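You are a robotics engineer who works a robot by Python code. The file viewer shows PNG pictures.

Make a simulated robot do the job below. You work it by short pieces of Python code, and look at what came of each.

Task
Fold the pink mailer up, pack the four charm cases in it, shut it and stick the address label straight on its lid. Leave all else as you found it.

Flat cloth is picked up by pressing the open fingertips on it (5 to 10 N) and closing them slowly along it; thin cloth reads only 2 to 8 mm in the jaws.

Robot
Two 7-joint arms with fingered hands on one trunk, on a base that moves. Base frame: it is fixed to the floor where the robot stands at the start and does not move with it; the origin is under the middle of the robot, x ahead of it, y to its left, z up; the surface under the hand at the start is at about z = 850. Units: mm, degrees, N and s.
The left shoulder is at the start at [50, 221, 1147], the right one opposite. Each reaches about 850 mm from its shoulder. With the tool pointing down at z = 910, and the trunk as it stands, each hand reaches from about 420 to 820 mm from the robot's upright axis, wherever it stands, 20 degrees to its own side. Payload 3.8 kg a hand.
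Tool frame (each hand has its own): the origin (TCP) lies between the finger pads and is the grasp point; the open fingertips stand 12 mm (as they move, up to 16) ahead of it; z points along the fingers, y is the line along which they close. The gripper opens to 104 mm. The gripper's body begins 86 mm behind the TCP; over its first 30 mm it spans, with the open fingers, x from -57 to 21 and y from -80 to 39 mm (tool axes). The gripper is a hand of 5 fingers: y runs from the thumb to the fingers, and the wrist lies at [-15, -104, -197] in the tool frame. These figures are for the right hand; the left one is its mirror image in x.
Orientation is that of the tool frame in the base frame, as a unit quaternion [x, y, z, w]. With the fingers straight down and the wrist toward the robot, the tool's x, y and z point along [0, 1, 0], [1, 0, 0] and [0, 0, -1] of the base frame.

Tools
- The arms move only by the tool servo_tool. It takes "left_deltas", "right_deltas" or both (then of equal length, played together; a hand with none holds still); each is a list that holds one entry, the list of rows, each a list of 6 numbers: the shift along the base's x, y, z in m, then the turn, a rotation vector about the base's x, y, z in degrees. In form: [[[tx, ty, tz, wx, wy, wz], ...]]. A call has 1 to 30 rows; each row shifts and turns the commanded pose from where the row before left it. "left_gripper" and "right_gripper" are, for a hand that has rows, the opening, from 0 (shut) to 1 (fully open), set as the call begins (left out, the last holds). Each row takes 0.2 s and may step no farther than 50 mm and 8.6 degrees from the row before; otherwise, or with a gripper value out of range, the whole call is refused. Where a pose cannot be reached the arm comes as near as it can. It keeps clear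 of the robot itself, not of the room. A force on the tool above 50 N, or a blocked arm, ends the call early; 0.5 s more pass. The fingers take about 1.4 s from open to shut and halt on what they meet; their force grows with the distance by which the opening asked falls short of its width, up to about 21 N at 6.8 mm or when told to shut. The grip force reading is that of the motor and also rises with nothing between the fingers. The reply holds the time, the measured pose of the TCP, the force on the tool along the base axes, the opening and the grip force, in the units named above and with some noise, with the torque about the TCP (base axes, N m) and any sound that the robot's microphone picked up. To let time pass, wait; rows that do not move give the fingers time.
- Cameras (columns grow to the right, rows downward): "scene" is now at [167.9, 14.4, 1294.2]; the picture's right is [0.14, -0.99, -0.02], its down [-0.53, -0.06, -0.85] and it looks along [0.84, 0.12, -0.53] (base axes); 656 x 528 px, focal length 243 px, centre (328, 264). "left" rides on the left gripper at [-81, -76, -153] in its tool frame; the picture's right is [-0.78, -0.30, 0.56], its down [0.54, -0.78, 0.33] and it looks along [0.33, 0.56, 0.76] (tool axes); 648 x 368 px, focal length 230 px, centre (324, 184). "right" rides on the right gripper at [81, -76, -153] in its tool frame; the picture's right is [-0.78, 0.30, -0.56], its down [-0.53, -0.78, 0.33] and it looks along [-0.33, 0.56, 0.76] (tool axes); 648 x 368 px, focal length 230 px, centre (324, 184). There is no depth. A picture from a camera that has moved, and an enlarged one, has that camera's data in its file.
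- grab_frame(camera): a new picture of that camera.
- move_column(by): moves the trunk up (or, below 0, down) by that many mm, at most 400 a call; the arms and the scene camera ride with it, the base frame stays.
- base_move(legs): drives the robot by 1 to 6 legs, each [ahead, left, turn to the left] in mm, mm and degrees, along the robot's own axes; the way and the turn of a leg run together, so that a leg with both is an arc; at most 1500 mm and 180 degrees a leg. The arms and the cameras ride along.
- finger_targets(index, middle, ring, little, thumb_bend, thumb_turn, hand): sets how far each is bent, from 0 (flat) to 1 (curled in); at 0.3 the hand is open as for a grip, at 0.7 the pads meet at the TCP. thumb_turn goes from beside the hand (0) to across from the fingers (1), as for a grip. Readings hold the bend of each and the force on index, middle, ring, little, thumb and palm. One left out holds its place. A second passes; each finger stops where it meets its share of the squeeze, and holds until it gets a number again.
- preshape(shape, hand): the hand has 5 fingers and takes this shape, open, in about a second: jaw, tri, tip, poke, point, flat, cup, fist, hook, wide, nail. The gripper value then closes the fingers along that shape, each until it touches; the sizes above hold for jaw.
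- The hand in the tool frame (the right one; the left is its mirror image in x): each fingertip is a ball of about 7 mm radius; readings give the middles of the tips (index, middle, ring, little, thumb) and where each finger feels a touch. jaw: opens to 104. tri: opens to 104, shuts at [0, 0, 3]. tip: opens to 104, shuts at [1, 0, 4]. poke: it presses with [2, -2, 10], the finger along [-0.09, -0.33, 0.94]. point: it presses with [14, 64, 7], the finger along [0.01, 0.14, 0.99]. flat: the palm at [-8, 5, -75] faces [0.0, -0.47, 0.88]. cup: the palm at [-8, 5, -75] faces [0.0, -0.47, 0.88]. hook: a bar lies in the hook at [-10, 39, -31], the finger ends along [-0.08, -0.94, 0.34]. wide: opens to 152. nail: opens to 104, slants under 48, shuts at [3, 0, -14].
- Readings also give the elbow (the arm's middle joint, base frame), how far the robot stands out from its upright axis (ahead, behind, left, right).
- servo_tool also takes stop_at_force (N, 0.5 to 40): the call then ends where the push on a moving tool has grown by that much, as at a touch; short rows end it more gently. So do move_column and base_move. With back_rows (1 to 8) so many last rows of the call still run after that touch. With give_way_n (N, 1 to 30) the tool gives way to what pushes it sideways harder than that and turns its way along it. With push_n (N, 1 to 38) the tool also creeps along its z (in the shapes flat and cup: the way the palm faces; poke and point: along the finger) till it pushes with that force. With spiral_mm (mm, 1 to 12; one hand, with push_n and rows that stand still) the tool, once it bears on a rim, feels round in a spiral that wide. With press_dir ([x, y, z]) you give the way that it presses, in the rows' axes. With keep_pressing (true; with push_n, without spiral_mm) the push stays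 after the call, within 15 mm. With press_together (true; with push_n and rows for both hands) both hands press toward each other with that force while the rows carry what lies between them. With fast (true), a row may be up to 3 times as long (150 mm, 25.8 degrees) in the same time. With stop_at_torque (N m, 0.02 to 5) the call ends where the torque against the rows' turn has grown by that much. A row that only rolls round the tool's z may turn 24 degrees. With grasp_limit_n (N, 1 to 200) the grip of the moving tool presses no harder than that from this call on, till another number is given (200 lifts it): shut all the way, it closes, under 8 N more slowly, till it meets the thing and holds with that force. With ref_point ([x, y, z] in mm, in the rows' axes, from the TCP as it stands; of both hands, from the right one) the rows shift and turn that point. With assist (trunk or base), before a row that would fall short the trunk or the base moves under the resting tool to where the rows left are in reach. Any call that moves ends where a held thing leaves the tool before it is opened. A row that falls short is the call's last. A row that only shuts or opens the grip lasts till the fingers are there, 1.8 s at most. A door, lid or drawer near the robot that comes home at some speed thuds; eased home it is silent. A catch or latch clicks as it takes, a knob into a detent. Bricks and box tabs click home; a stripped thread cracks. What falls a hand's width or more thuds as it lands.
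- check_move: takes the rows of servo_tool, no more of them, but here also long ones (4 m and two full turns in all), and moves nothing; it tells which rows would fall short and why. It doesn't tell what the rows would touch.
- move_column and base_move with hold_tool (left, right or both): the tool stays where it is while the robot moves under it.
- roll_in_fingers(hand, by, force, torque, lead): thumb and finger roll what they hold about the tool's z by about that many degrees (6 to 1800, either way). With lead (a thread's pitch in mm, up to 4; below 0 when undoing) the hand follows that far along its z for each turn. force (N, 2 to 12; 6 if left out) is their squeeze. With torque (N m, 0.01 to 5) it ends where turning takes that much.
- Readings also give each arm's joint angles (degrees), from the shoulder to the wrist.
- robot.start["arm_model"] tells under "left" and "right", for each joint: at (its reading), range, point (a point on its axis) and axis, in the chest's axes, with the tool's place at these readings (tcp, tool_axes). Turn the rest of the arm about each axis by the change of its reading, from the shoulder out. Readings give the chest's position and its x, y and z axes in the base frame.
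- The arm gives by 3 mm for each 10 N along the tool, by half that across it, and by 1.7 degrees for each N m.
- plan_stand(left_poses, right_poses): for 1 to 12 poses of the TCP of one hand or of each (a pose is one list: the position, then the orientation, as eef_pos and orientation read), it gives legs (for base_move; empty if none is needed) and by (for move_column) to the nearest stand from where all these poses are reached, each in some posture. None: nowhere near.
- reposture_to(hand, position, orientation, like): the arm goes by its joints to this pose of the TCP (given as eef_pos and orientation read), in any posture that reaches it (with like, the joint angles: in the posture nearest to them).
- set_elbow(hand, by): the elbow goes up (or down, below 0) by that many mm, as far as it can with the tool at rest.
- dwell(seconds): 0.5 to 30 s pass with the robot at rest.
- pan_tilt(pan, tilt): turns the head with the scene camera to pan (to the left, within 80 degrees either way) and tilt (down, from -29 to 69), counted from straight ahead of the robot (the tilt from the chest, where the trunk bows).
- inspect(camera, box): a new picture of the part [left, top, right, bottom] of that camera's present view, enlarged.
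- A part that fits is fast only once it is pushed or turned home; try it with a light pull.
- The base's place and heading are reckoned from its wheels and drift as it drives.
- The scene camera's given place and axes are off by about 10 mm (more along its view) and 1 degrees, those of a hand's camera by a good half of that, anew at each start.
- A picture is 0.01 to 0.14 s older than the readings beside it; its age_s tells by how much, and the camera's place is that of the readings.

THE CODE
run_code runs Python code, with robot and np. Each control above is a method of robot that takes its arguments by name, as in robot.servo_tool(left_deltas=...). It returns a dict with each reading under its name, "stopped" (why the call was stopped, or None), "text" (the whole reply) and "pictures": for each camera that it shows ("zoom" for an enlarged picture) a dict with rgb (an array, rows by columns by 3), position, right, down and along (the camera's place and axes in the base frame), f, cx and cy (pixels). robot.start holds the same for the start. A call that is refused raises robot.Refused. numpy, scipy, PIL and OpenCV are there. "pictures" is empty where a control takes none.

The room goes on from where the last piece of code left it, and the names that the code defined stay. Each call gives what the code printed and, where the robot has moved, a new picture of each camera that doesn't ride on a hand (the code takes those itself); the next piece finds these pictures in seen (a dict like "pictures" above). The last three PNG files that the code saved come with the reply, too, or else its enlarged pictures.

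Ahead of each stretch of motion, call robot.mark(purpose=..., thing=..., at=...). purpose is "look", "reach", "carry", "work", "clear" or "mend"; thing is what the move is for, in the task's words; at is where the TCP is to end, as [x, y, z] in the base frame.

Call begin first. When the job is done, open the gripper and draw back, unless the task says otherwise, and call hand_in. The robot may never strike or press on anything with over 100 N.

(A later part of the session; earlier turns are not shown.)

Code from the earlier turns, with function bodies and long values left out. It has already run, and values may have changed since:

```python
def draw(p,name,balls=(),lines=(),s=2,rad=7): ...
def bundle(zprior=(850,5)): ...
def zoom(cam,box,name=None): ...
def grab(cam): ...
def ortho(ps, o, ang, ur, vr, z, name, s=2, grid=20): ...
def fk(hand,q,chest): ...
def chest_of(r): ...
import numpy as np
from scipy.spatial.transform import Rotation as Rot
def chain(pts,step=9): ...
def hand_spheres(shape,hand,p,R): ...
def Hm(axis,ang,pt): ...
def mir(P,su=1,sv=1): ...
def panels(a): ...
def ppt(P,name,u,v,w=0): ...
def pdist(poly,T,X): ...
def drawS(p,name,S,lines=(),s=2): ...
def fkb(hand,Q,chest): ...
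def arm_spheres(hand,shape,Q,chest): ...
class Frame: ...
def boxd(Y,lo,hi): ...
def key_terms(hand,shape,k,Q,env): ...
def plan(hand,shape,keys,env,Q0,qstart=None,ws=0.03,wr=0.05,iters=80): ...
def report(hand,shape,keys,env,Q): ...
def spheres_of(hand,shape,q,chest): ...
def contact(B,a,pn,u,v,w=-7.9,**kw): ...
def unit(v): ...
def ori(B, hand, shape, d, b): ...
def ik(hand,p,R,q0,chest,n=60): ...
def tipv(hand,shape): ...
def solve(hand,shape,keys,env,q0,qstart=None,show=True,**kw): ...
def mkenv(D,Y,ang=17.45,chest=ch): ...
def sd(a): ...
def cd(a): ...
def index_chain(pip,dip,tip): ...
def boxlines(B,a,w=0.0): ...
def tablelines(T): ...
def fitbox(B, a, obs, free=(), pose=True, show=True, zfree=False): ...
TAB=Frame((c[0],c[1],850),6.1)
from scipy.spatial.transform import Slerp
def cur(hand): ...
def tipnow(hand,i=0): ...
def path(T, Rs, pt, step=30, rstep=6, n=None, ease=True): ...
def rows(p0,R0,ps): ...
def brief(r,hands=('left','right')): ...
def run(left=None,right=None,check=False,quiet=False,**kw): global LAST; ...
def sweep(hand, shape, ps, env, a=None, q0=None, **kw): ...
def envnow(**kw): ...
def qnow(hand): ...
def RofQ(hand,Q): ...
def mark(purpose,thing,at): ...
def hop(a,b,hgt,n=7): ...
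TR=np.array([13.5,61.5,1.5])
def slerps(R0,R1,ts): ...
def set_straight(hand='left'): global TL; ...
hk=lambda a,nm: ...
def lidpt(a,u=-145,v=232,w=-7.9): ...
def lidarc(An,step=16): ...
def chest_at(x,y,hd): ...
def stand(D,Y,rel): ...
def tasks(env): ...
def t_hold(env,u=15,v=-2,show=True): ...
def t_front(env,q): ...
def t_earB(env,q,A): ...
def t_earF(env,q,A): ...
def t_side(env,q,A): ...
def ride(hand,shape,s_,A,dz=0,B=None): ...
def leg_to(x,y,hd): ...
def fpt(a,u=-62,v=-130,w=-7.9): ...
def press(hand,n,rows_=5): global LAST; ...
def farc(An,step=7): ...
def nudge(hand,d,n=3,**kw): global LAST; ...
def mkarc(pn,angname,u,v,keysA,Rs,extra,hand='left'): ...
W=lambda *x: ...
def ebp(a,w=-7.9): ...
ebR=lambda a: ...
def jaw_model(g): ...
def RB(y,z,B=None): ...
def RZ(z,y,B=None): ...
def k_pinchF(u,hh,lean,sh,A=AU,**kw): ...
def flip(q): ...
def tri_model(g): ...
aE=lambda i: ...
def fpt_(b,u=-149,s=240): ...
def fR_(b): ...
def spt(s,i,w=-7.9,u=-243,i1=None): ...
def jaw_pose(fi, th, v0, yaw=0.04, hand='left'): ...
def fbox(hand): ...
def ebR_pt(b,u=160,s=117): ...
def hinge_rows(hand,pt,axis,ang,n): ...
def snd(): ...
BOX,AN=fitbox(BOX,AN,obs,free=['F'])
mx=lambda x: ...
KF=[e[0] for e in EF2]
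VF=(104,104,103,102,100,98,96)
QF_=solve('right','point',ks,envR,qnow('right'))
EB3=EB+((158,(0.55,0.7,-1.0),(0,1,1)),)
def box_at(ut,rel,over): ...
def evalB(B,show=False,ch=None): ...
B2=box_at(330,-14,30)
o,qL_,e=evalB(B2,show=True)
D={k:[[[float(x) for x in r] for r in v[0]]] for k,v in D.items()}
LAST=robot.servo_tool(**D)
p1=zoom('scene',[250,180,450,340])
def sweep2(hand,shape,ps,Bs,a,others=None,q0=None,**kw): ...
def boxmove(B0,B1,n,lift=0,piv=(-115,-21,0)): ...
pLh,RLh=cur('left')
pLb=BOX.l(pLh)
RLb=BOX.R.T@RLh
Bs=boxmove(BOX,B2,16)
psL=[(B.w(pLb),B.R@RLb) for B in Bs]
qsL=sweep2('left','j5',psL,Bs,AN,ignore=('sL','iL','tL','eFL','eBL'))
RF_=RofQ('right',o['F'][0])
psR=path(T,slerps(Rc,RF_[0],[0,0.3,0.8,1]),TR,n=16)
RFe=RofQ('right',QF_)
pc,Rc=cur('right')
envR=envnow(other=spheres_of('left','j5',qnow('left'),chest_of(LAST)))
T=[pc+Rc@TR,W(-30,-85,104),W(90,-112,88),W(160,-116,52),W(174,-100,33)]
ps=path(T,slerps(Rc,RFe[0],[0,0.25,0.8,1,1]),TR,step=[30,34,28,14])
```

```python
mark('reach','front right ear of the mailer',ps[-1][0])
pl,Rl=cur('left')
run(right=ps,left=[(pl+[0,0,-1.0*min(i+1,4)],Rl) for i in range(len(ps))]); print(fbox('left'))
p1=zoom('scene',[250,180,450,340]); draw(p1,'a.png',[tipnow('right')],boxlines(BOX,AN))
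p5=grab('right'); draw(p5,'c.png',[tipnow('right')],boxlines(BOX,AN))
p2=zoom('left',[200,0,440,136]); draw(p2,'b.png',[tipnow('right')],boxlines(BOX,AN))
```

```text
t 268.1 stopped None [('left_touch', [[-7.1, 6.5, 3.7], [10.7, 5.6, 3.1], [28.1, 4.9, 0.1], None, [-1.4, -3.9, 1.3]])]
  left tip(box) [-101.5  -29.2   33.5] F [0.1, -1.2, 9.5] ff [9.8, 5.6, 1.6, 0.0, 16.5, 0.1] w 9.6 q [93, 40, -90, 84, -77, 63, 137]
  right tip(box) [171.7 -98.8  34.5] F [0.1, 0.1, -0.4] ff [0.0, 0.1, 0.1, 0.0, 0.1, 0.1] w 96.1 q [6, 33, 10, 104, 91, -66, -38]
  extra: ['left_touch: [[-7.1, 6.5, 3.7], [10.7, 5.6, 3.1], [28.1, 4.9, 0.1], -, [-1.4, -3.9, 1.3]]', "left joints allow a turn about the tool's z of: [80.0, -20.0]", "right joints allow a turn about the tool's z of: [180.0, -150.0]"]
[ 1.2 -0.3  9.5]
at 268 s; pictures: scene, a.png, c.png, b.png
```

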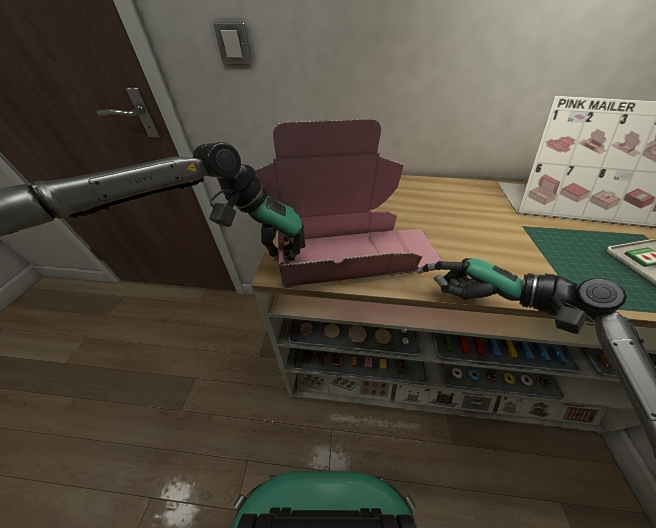

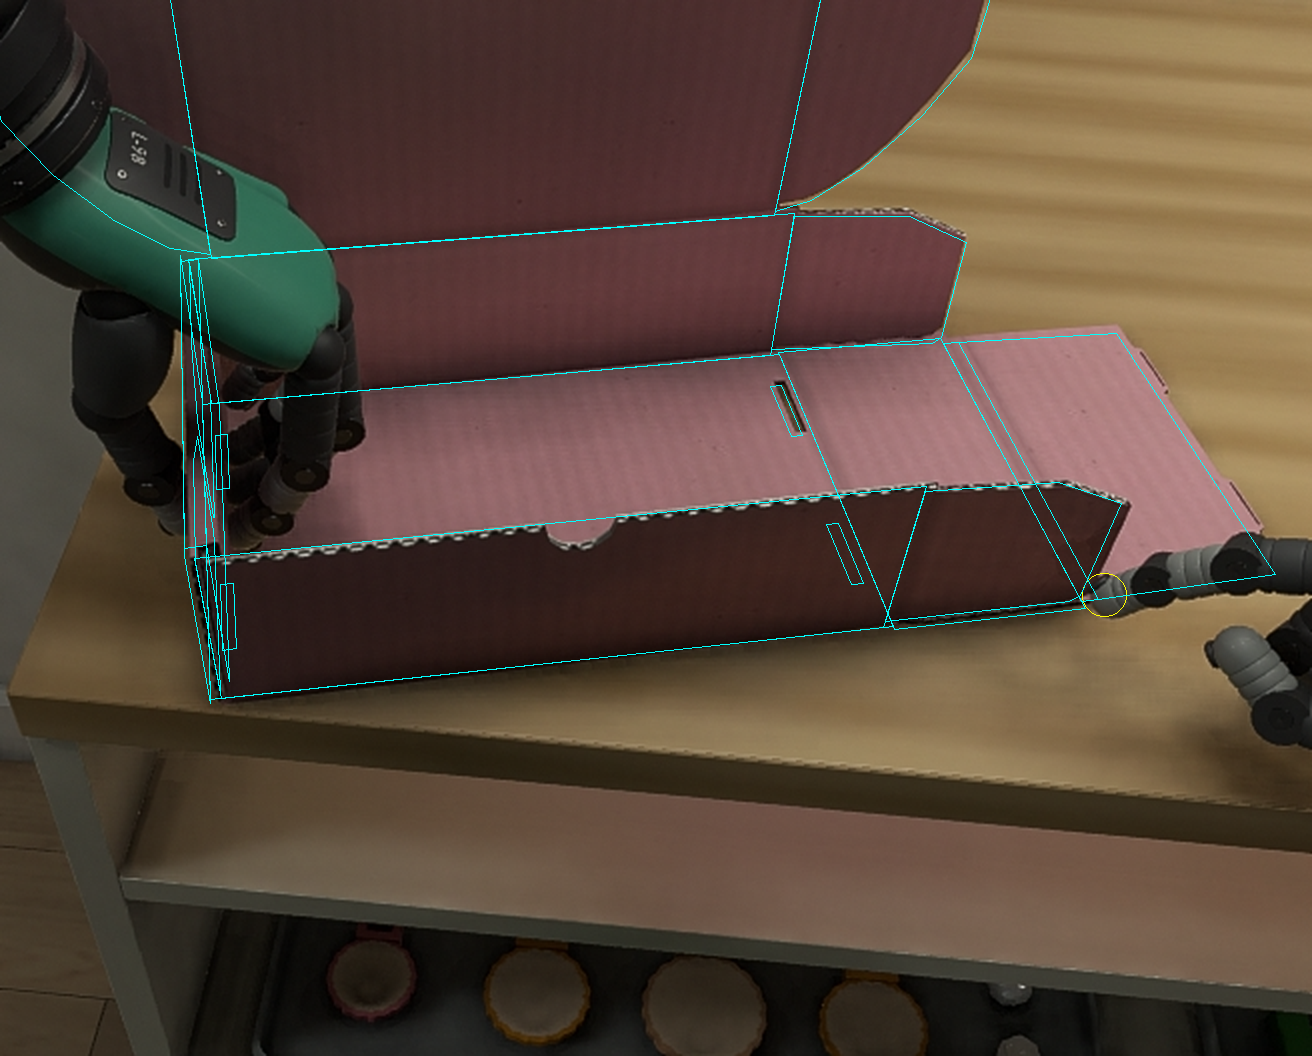

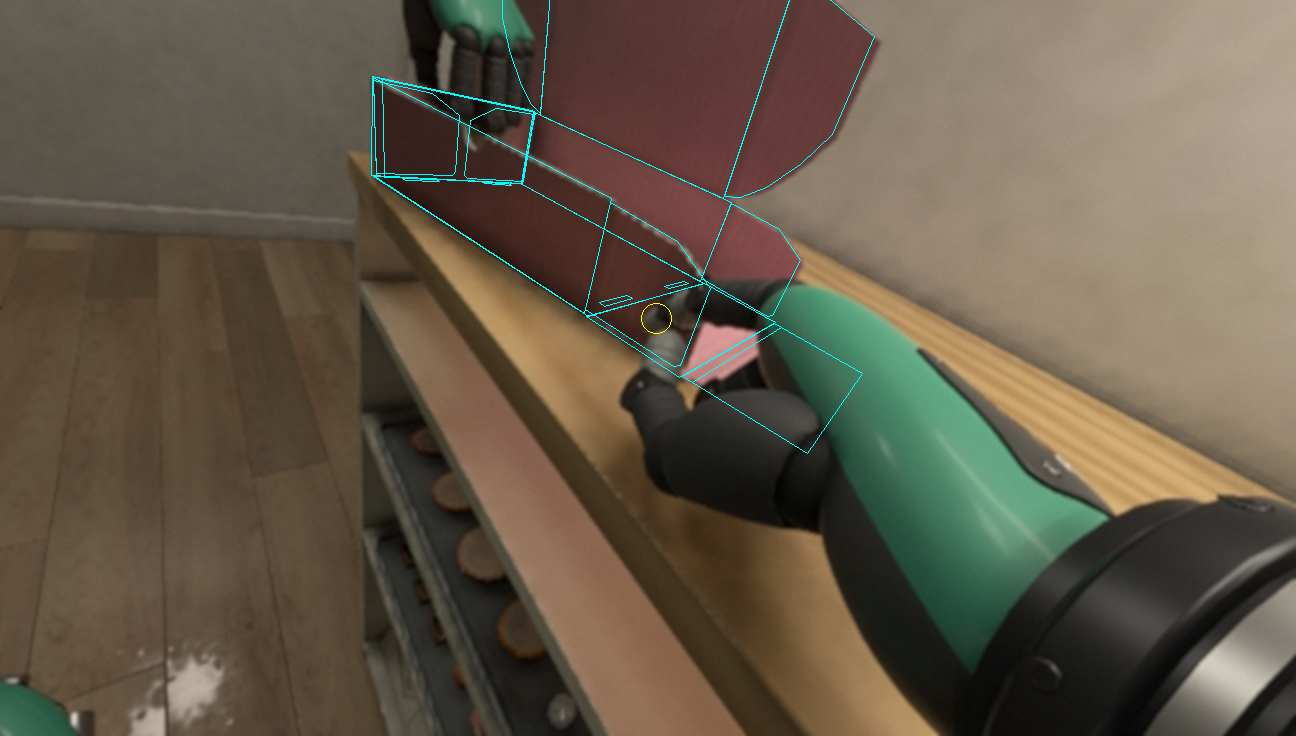

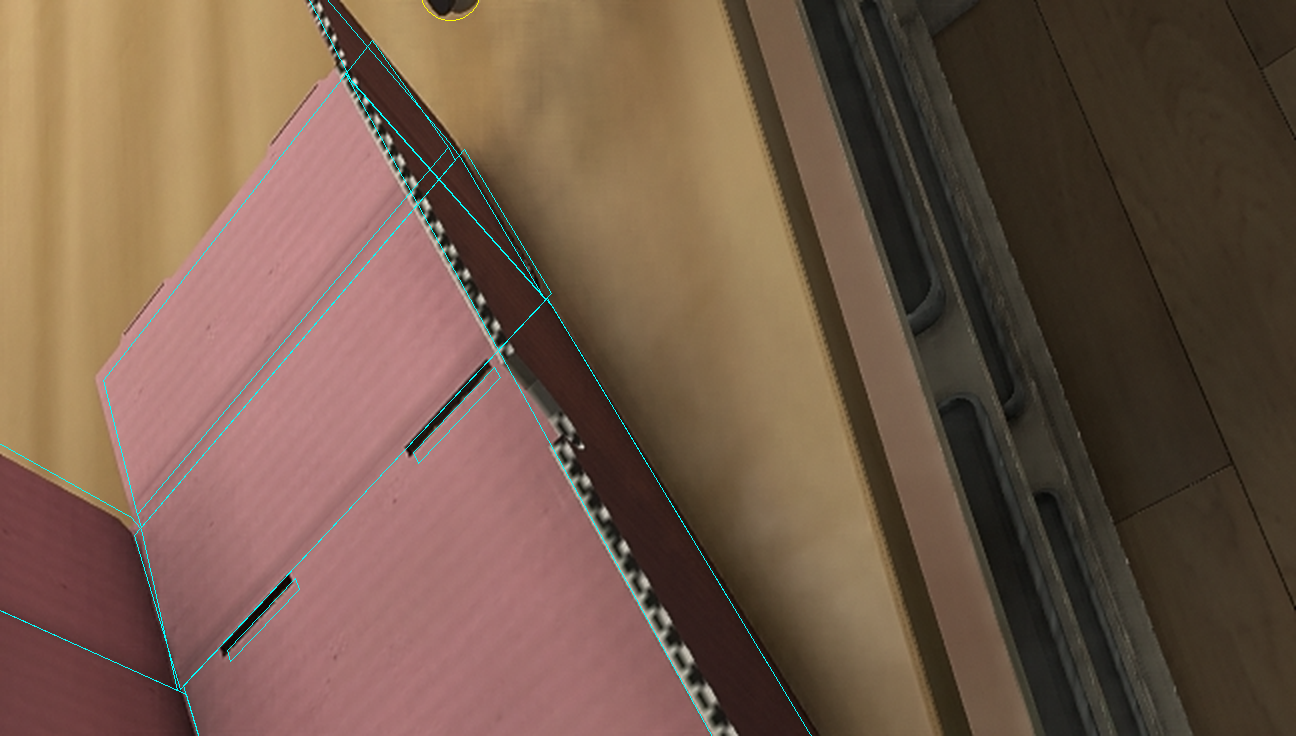

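```python
def mkear(pn,K,Rs,sv):
    sl=Slerp(K,Rot.from_matrix(Rs))
    def pt(a,w=-7.9): return BOX.w(ppt(panels({**AN,pn:a}),pn,170,sv*np.interp(a,K,VF),w))
    return pt,(lambda a: sl(min(max(a,0),K[-1])).as_matrix())
efp,efR=mkear('eFR',KF,RFe,-1)
An=[0,15,30,45,60,75,90,105,120,135,147,158]
ps=path([tipnow('right')]+[efp(a)+BOX.R@[1.5,1,0] for a in An],[cur('right')[1]]+[efR(a) for a in An],TR,step=10)
mark('work','front right ear of the mailer',ps[-1][0])
run(right=ps,stop_at_force=8); print(fbox('left'))
A_={**AN,'eFR':158}
p1=zoom('scene',[250,180,450,340]); draw(p1,'a.png',[tipnow('right')],boxlines(BOX,A_))
p2=zoom('left',[200,0,440,136]); draw(p2,'b.png',[tipnow('right')],boxlines(BOX,A_))
```

```text
t 275.4 stopped None [('left_touch', [[-6.5, 5.4, 4.8], [11.4, 4.5, 1.8], [27.3, 4.3, 0.4], None, [0.0, -4.0, 0.4]]), ('right_touch', [[20.6, 62.5, 2.1], None, None, None, None])]
  left tip(box) [-102.1  -25.8   32.5] F [-2.0, -0.1, 8.8] ff [11.6, 4.8, 0.8, 0.0, 17.9, 0.1] w 10.0 q [93, 40, -90, 84, -77, 63, 137]
  right tip(box) [ 65.1 -46.3  22.9] F [0.0, 0.4, 1.3] ff [0.6, 0.0, 0.0, 0.0, 0.1, 0.1] w 96.1 q [63, 17, -25, 43, 85, -100, -72]
  extra: ['left_touch: [[-6.5, 5.4, 4.8], [11.4, 4.5, 1.8], [27.3, 4.3, 0.4], -, [0.0, -4.0, 0.4]]', 'right_touch: [[20.6, 62.5, 2.1], -, -, -, -]', "right joints allow a turn about the tool's z of: [200.0, -10.0]"]
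[-0.6 -1.9  8.8]
at 275 s; pictures: scene, a.png, b.png
```

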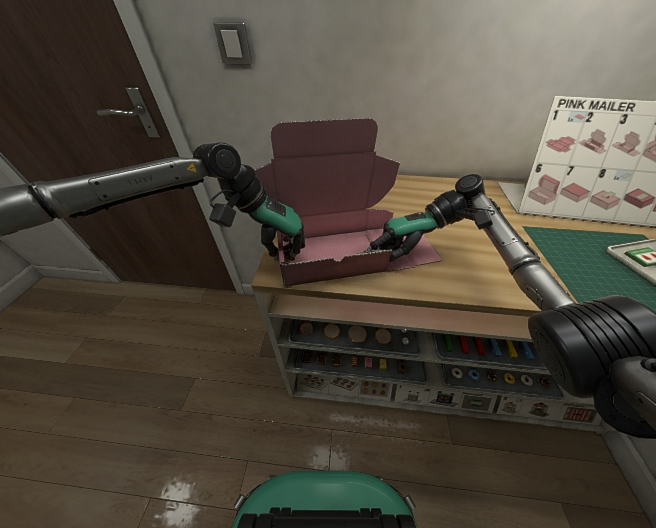

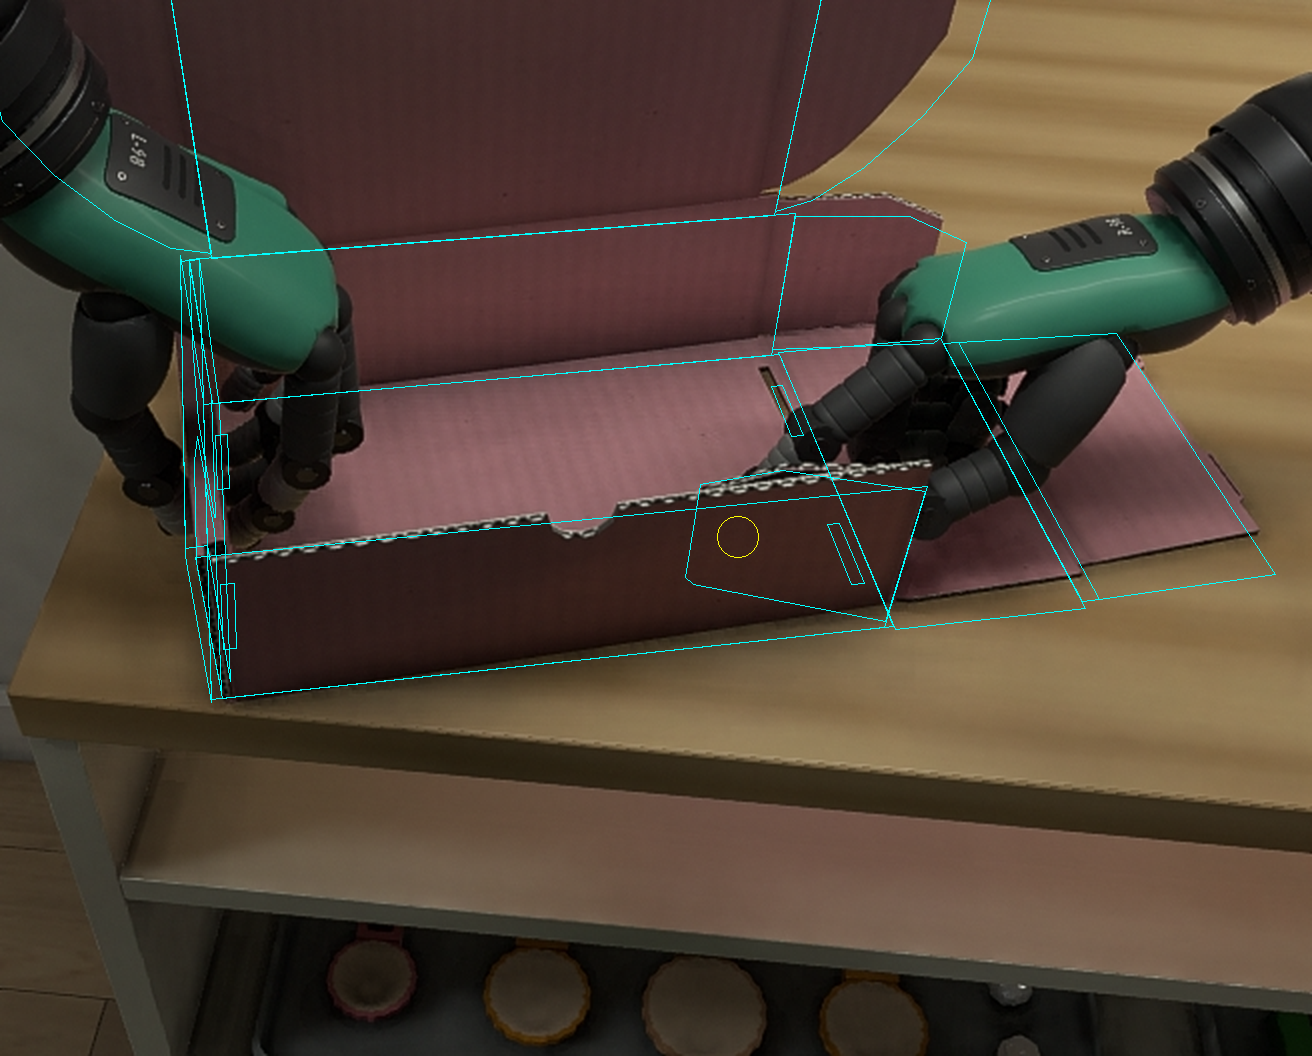

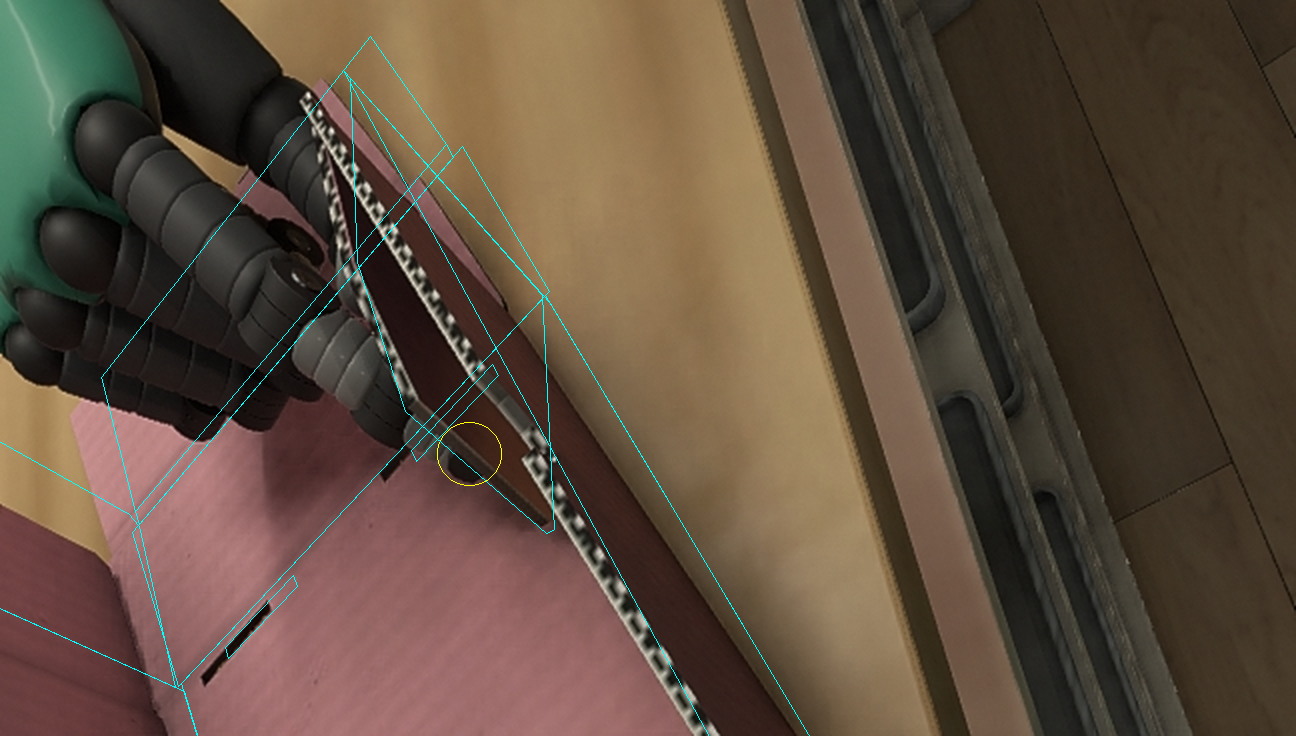

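```python
obs=[(p1,1258,531,'iR',259,-69,0),(p1,1081,575,'sR',185,-75.5,0),(p1,903,601,'base',116,-75.5,0),(p1,223,699,'base',-116,-75.5,0),(p1,201,557,'sL',-185,-75.5,0),(p1,761,368,'base',107,54,.85),(p1,941,216,'eBR',182,126,0),(p1,932,463,'F',112.5,-143,0),(p1,767,196,'B',104.5,142,0),
 (p2,507,311,'base',116,-75.5,0),(p2,304,96,'F',112.5,-143,0),(p2,203,682,'base',109,54,0),(p2,268,605,'base',109,24,0),(p2,412,400,'eFR',182,-126,0),(p2,71,411,'iR',259,69,0)]
BOX,A_=fitbox(BOX,{**AN,'eFR':165},obs,free=['F','B','eFR'])
AN.update(F=A_['F'],B=A_['B'],eFR=90); print(BOX.l(tipnow('right')),BOX.l(cur('left')[0]),BOX.R.T@cur('left')[1][:,1])
```

```text
box [437.8 573.3 850.9] 23.92 {'F': 86.5, 'B': 87.6, 'eFR': 166.2} res [2.4 0.6 1.5 1.7 1.5 0.3 2.4 0.4 2.9 1.3 0.6 0.9 1.7 0.4 3.3]
[ 60.8 -55.6  22.9] [-115.2  -21.8   37.5] [ 1.  -0.1 -0.1]
at 275 s; pictures: none, as the robot has not moved
```

```python
pLh,RLh=cur('left'); pLb=BOX.l(pLh)+[0,0,6]; RLb=BOX.R.T@RLh
RB2=[B2.R.T@R for R in RofQ('right',o['B'][0])]   # orientations in the box frame
pc,Rc=cur('right'); Rcb=BOX.R.T@Rc
T=[BOX.l(tipnow('right')),BOX.l(efp(140,-9)),BOX.l(efp(112,-11)),(140,-8,40),(195,15,55),(222,60,58),(205,100,46)]
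Rs=[Rcb]+[BOX.R.T@efR(140),BOX.R.T@efR(112)]+slerps(BOX.R.T@efR(100),RB2[0],[0.1,0.4,0.8,1])
psb=path(T,Rs,TR,step=[13,15,18,14,10,8],rstep=5); n=len(psb); k0=6; print(n)
Bs=[BOX]*k0+boxmove(BOX,B2,n-k0)
psL=[(B.w(pLb-[0,0,6*max(0,1-i/k0)]),B.R@RLb) for i,B in enumerate(Bs)]
psR=[(B.w(p),B.R@R) for B,(p,R) in zip(Bs,psb)]
qsL=sweep2('left','j5',psL,Bs,AN,ignore=('sL','iL','tL','eFL','eBL'))
qsR=sweep2('right','point',psR[7:],Bs[7:],AN,others=[spheres_of('left','j5',q,chest_of(LAST)) for q in qsL[7:]])
qsR=sweep2('right','point',psR[:7],Bs,AN,ignore=('eFR',))
run(left=psL,right=psR,check=True)
```

```text
24
left 24 [('-ikerr', (-0.0, 23)), ('base', (23.4, 0)), ('table', (25.8, 0)), ('F', (36.1, 0)), ('fL', (36.7, 5))] [85, 7, -73, 56, -84, 82, 112]
right 17 [('-ikerr', (-0.0, 16)), ('eFR', (24.1, 0)), ('iR', (29.0, 0)), ('eBR', (29.7, 14)), ('table', (30.7, 0))] [31, 54, 1, 66, 100, -88, -11]
right 7 [('-ikerr', (-0.0, 6)), ('F', (6.5, 0)), ('base', (16.6, 0)), ('tR', (19.4, 4)), ('sR', (19.6, 4))] [60, 29, -30, 47, 103, -84, -63]
rows 24 max step {'left': (np.float64(14.0), np.float64(2.8)), 'right': (np.float64(23.8), np.float64(4.9))}
['every row is in reach']
at 275 s; pictures: scene
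```

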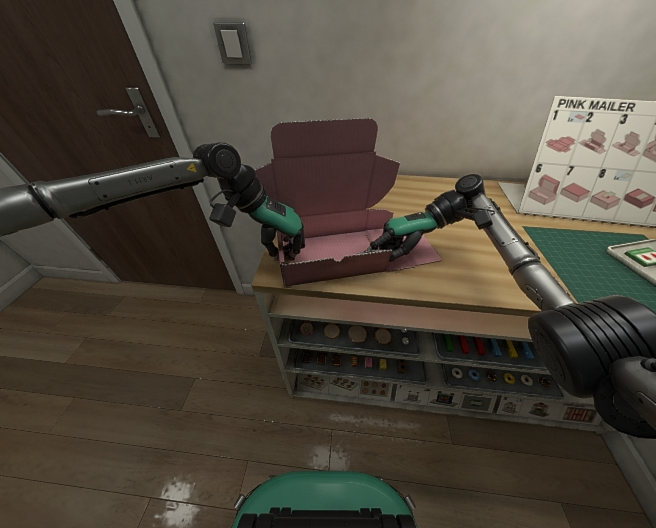

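```python
mark('carry','pink mailer',psL[-1][0])
run(left=psL,right=psR); BOX=B2; print(fbox('left'),BOX.l(cur('left')[0]))
p1=zoom('scene',[300,130,540,322]); draw(p1,'a.png',[tipnow('right')],boxlines(BOX,AN)+tablelines(TAB))
p5=grab('right'); draw(p5,'c.png',[tipnow('right')],boxlines(BOX,AN))
p2=grab('left'); draw(p2,'b.png',[tipnow('right')],boxlines(BOX,AN)+tablelines(TAB))
```

```text
t 281.2 stopped None [('left_touch', [[-6.3, 6.4, 4.5], [10.3, 4.9, 2.0], [25.9, 1.6, 0.0], None, [0.0, -4.6, 0.4]])]
  left tip(box) [ 45.8 -68.1  34.8] F [-0.2, 0.3, -0.2] ff [10.9, 4.7, 0.7, 0.1, 16.3, 0.0] w 10.0 q [92, 8, -87, 56, -71, 75, 110]
  right tip(box) [ 380.5 -120.7   49.3] F [0.3, 0.6, 0.2] ff [0.1, 0.0, 0.1, 0.0, 0.0, 0.0] w 96.1 q [32, 52, 4, 65, 97, -91, -11]
  extra: ['left_touch: [[-6.3, 6.4, 4.5], [10.3, 4.9, 2.0], [25.9, 1.6, 0.0], -, [0.0, -4.6, 0.4]]', "left joints allow a turn about the tool's z of: [20.0, -40.0]", "right joints allow a turn about the tool's z of: [130.0, -40.0]"]
[-0.3 -0.2 -0.2] [-116.   -23.    39.8]
at 281 s; pictures: scene, a.png, c.png, b.png
```

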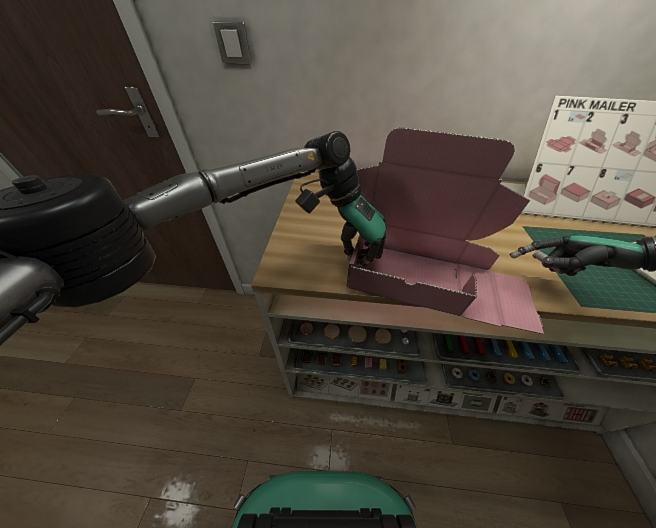

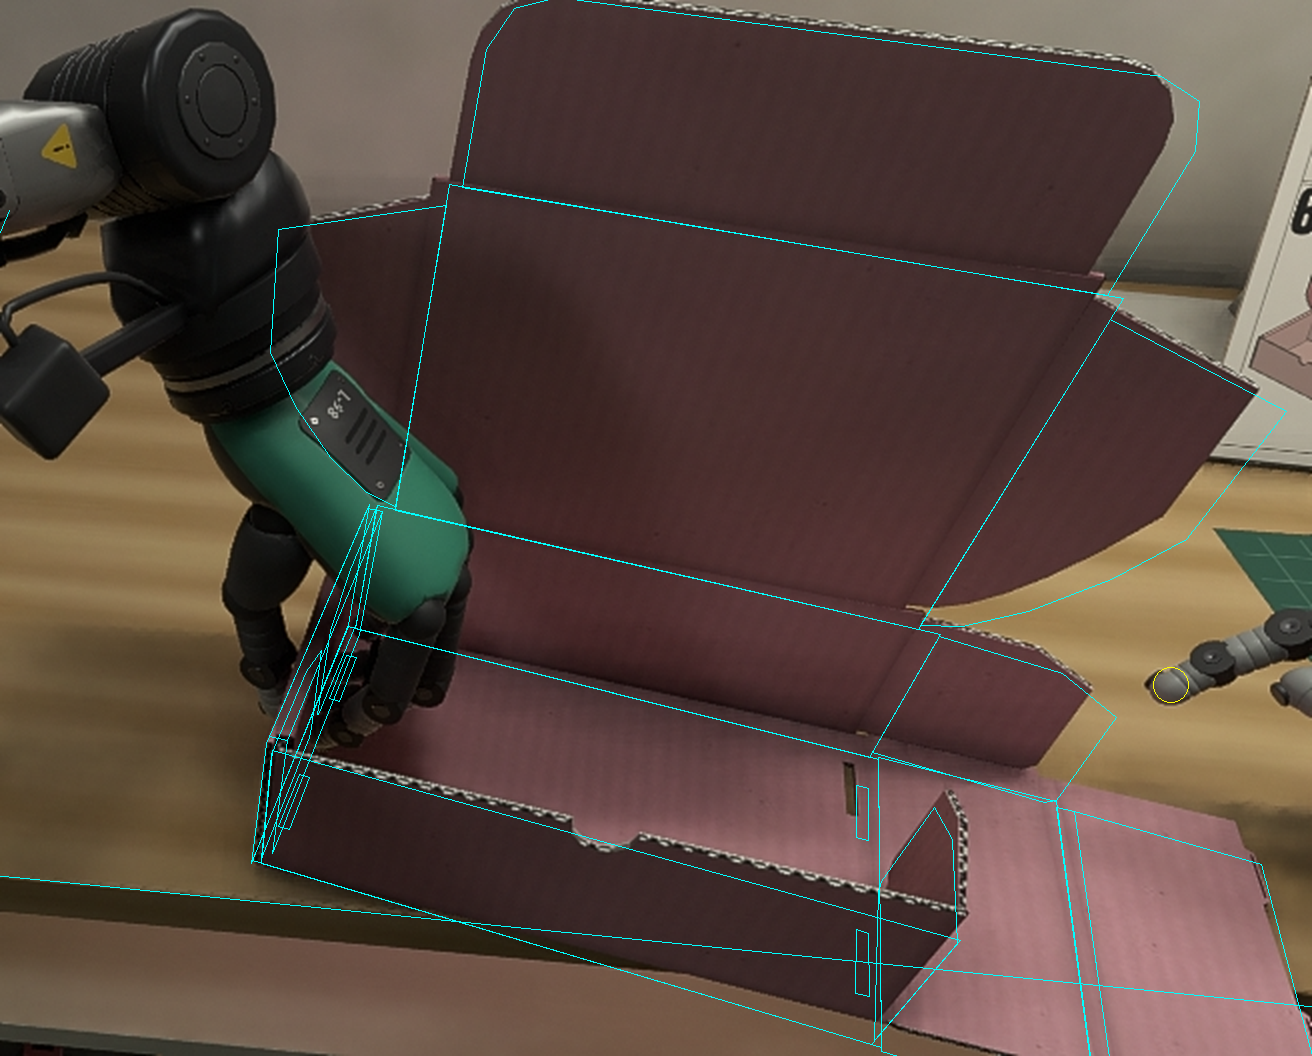

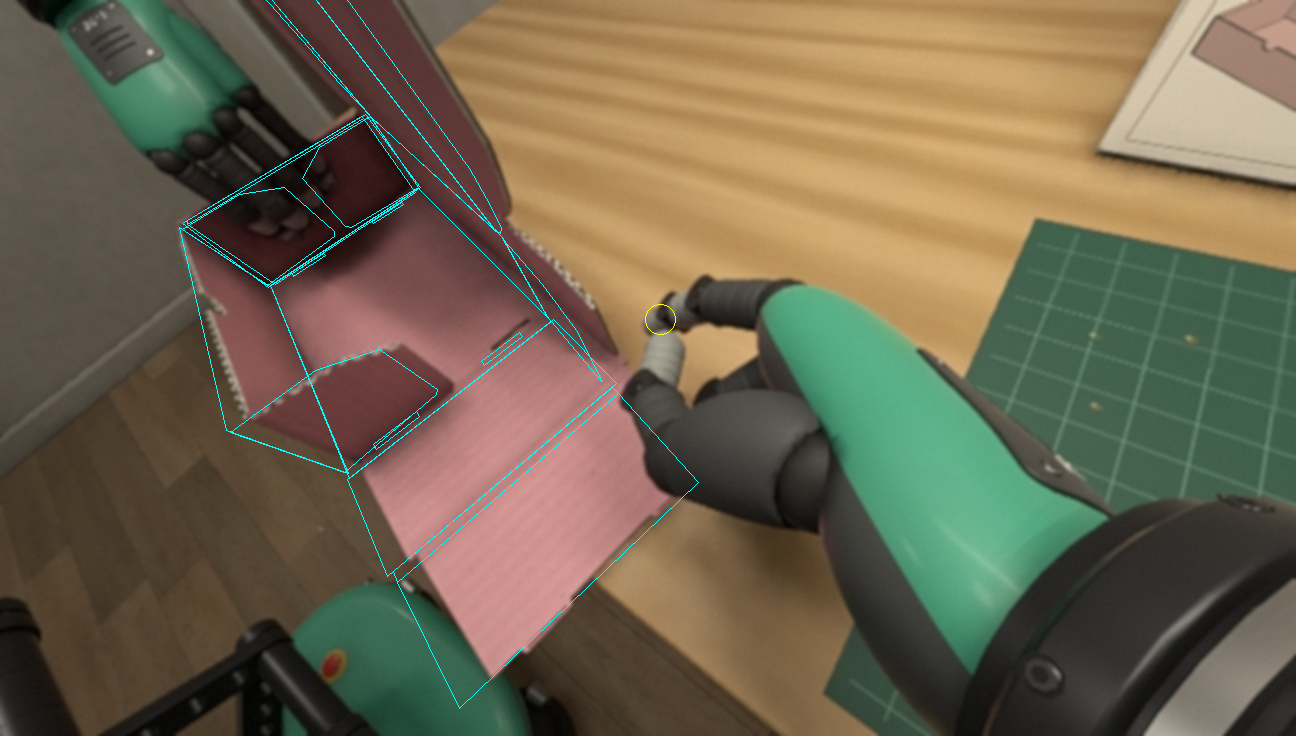

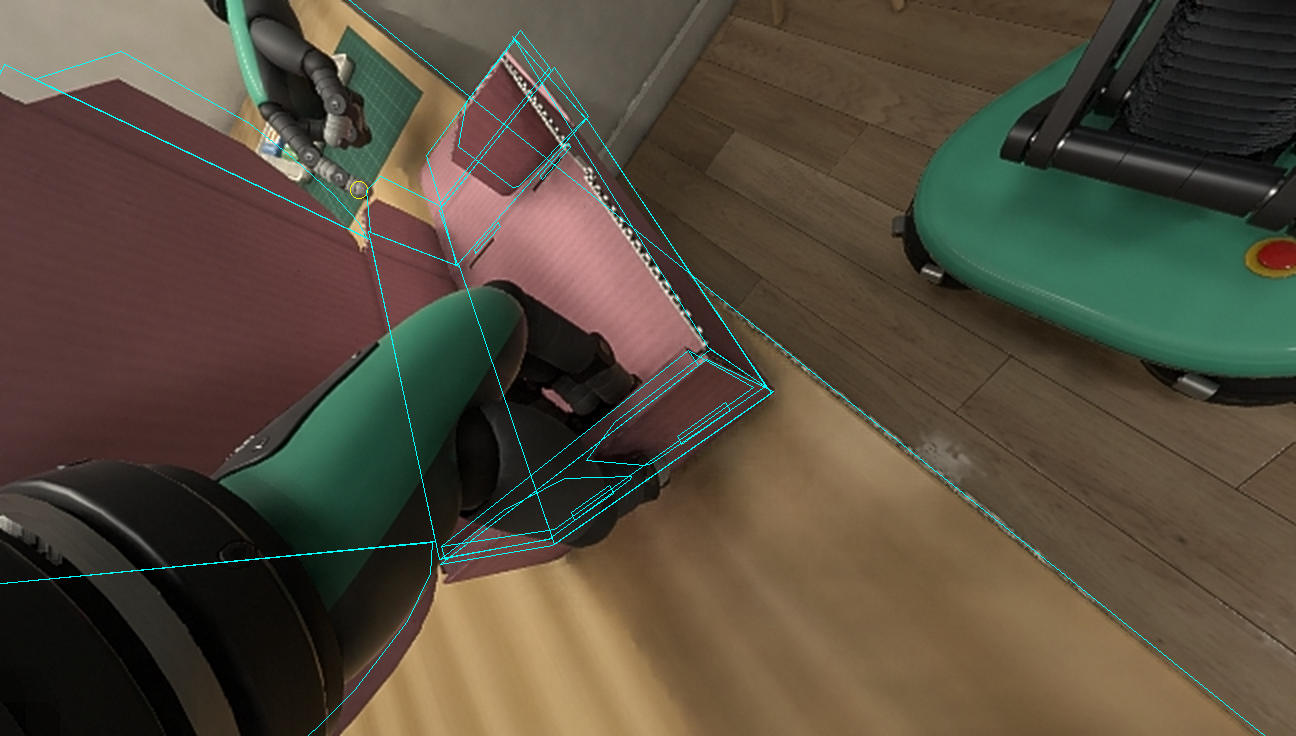

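```python
obs=[(p1,1236,821,'iR',259,69,0),(p1,881,1021,'base',116,-75.5,0),(p1,252,858,'base',-116,-75.5,0),(p1,845,763,'base',107,54,.85),(p1,858,817,'base',111.5,24,.85),(p1,1092,690,'eBR',182,126,0),(p1,967,912,'F',112.5,-143,0),(p1,950,791,'eFR',182,-126,0),(p1,1259,390,'fR',164,260,0),(p1,1104,276,'lid',104.5,287.5,0),(p1,434,178,'lid',-104.5,287.5,0),
 (p5,492,678,'iR',259,-69,0),(p5,245,417,'F',112.5,-143,0),(p5,401,346,'eFR',182,-126,0),(p5,181,227,'F',-112.5,-143,0),(p5,528,321,'base',109,54,0),(p2,773,390,'base',-116,-75.5,0),(p2,503,52,'F',112.5,-143,0),(p2,119,80,'fR',164,260,0),(p2,375,199,'eBR',157,139,0)]
BOX,AN=fitbox(BOX,AN,obs,free=['F','B','lid','eFR','eBR']); print(TAB.l(BOX.o),BOX.ang-TAB.ang,TAB.l(W(243,-35,0)))
envR=envnow(other=spheres_of('left','j5',qnow('left'),chest_of(LAST)))
ks=[contact(BOX,{**AN,'eBR':a},'eBR',170,v_,name='e%d'%a,ramp=0.1,wR=0.03,R=ori(BOX,'right','point',mx(d),mx(bb))) for (a,d,bb),v_ in zip(EB3,VF)]
QB_,c=plan('right','point',ks,envR,o['B'][0]); print(c); report('right','point',ks,envR,QB_)
```

```text
box [413.7 397.1 850.9] -5.43 {'F': 86.4, 'B': 103.0, 'lid': -17.3, 'eFR': 82.9, 'eBR': -6.9} res [3.3 2.  1.8 1.1 0.9 1.3 2.4 0.6 1.9 3.2 1.  0.4 1.4 1.4 0.2 1.4 1.1 1.1 1.3 6.6]
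[328.5  69.    0.9] -11.529636216301034 [559.6 -13.8   0.9]
159.34058366664433
e0       [22, 59, -5, 74, 113, -73, -17] tip [170, 75, 31] z [-0.62, -0.38, -0.68] y [-0.53, 0.85, 0.01] eBR:0 iR:11 table:13
e30      [16, 61, -2, 80, 112, -74, -14] tip [166, 46, 24] z [-0.56, -0.43, -0.71] y [-0.57, 0.82, -0.05] eBR:8 iR:10 table:12
e60      [17, 60, -2, 84, 106, -79, -10] tip [148, 23, 18] z [-0.48, -0.51, -0.72] y [-0.62, 0.77, -0.13] iR:10 sR:10 table:11
e90      [26, 57, -10, 83, 103, -84, -5] tip [120, 12, 14] z [-0.41, -0.6, -0.69] y [-0.66, 0.71, -0.22] sR:6 base:7 eFR:10
e115     [46, 52, -27, 69, 103, -95, -2] tip [95, 14, 13] z [-0.31, -0.75, -0.58] y [-0.71, 0.59, -0.38] base:5 eBR:5 eFR:9
e135     [47, 63, -36, 93, 94, -80, 33] tip [77, 24, 13] z [-0.37, -0.62, -0.69] y [-0.33, 0.79, -0.52] eBR:0 eFR:3 fR:4
e158     [42, 56, -37, 118, 40, -86, 28] tip [62, 41, 15] z [0.27, -0.01, -0.96] y [-0.45, 0.89, -0.13] eBR:1 base:7 eFR:10
at 281 s; pictures: none, as the robot has not moved
```

```python
AN.update(B=88,lid=7,eBR=4,eFR=88,F=86.5)
mark('work','hold the mailer down',cur('left')[0]+[0,0,-3])
press('left',12,4); print(fbox('left'))
p1=zoom('scene',[320,170,560,362]); draw(p1,'a.png',[tipnow('right')],boxlines(BOX,AN))
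p5=grab('right'); draw(p5,'c.png',[tipnow('right')],boxlines(BOX,AN))
p2=grab('left'); draw(p2,'b.png',[tipnow('right')],boxlines(BOX,AN))
```

```text
t 282.4 stopped None [('left_touch', [[-6.6, 5.8, 3.3], [10.0, 4.5, 2.3], [26.5, 1.6, 0.4], None, [0.1, -3.8, 0.7]])]
  left tip(box) [-103.5  -30.2   31.4] F [0.8, 0.8, 12.7] ff [12.1, 4.5, 0.6, 0.0, 17.9, 0.0] w 10.3 q [91, 8, -87, 56, -71, 75, 110]
  extra: ['left_mean force: [0.83, 0.71, 9.39]', 'left_still pressing with: 12', 'left_touch: [[-6.6, 5.8, 3.3], [10.0, 4.5, 2.3], [26.5, 1.6, 0.4], -, [0.1, -3.8, 0.7]]', 'right_mean force: [-0.26, 0.19, -0.11]', "left joints allow a turn about the tool's z of: [20.0, -40.0]"]
[-0.8  0.8  9.4]
at 282 s; pictures: scene, a.png, c.png, b.png
```

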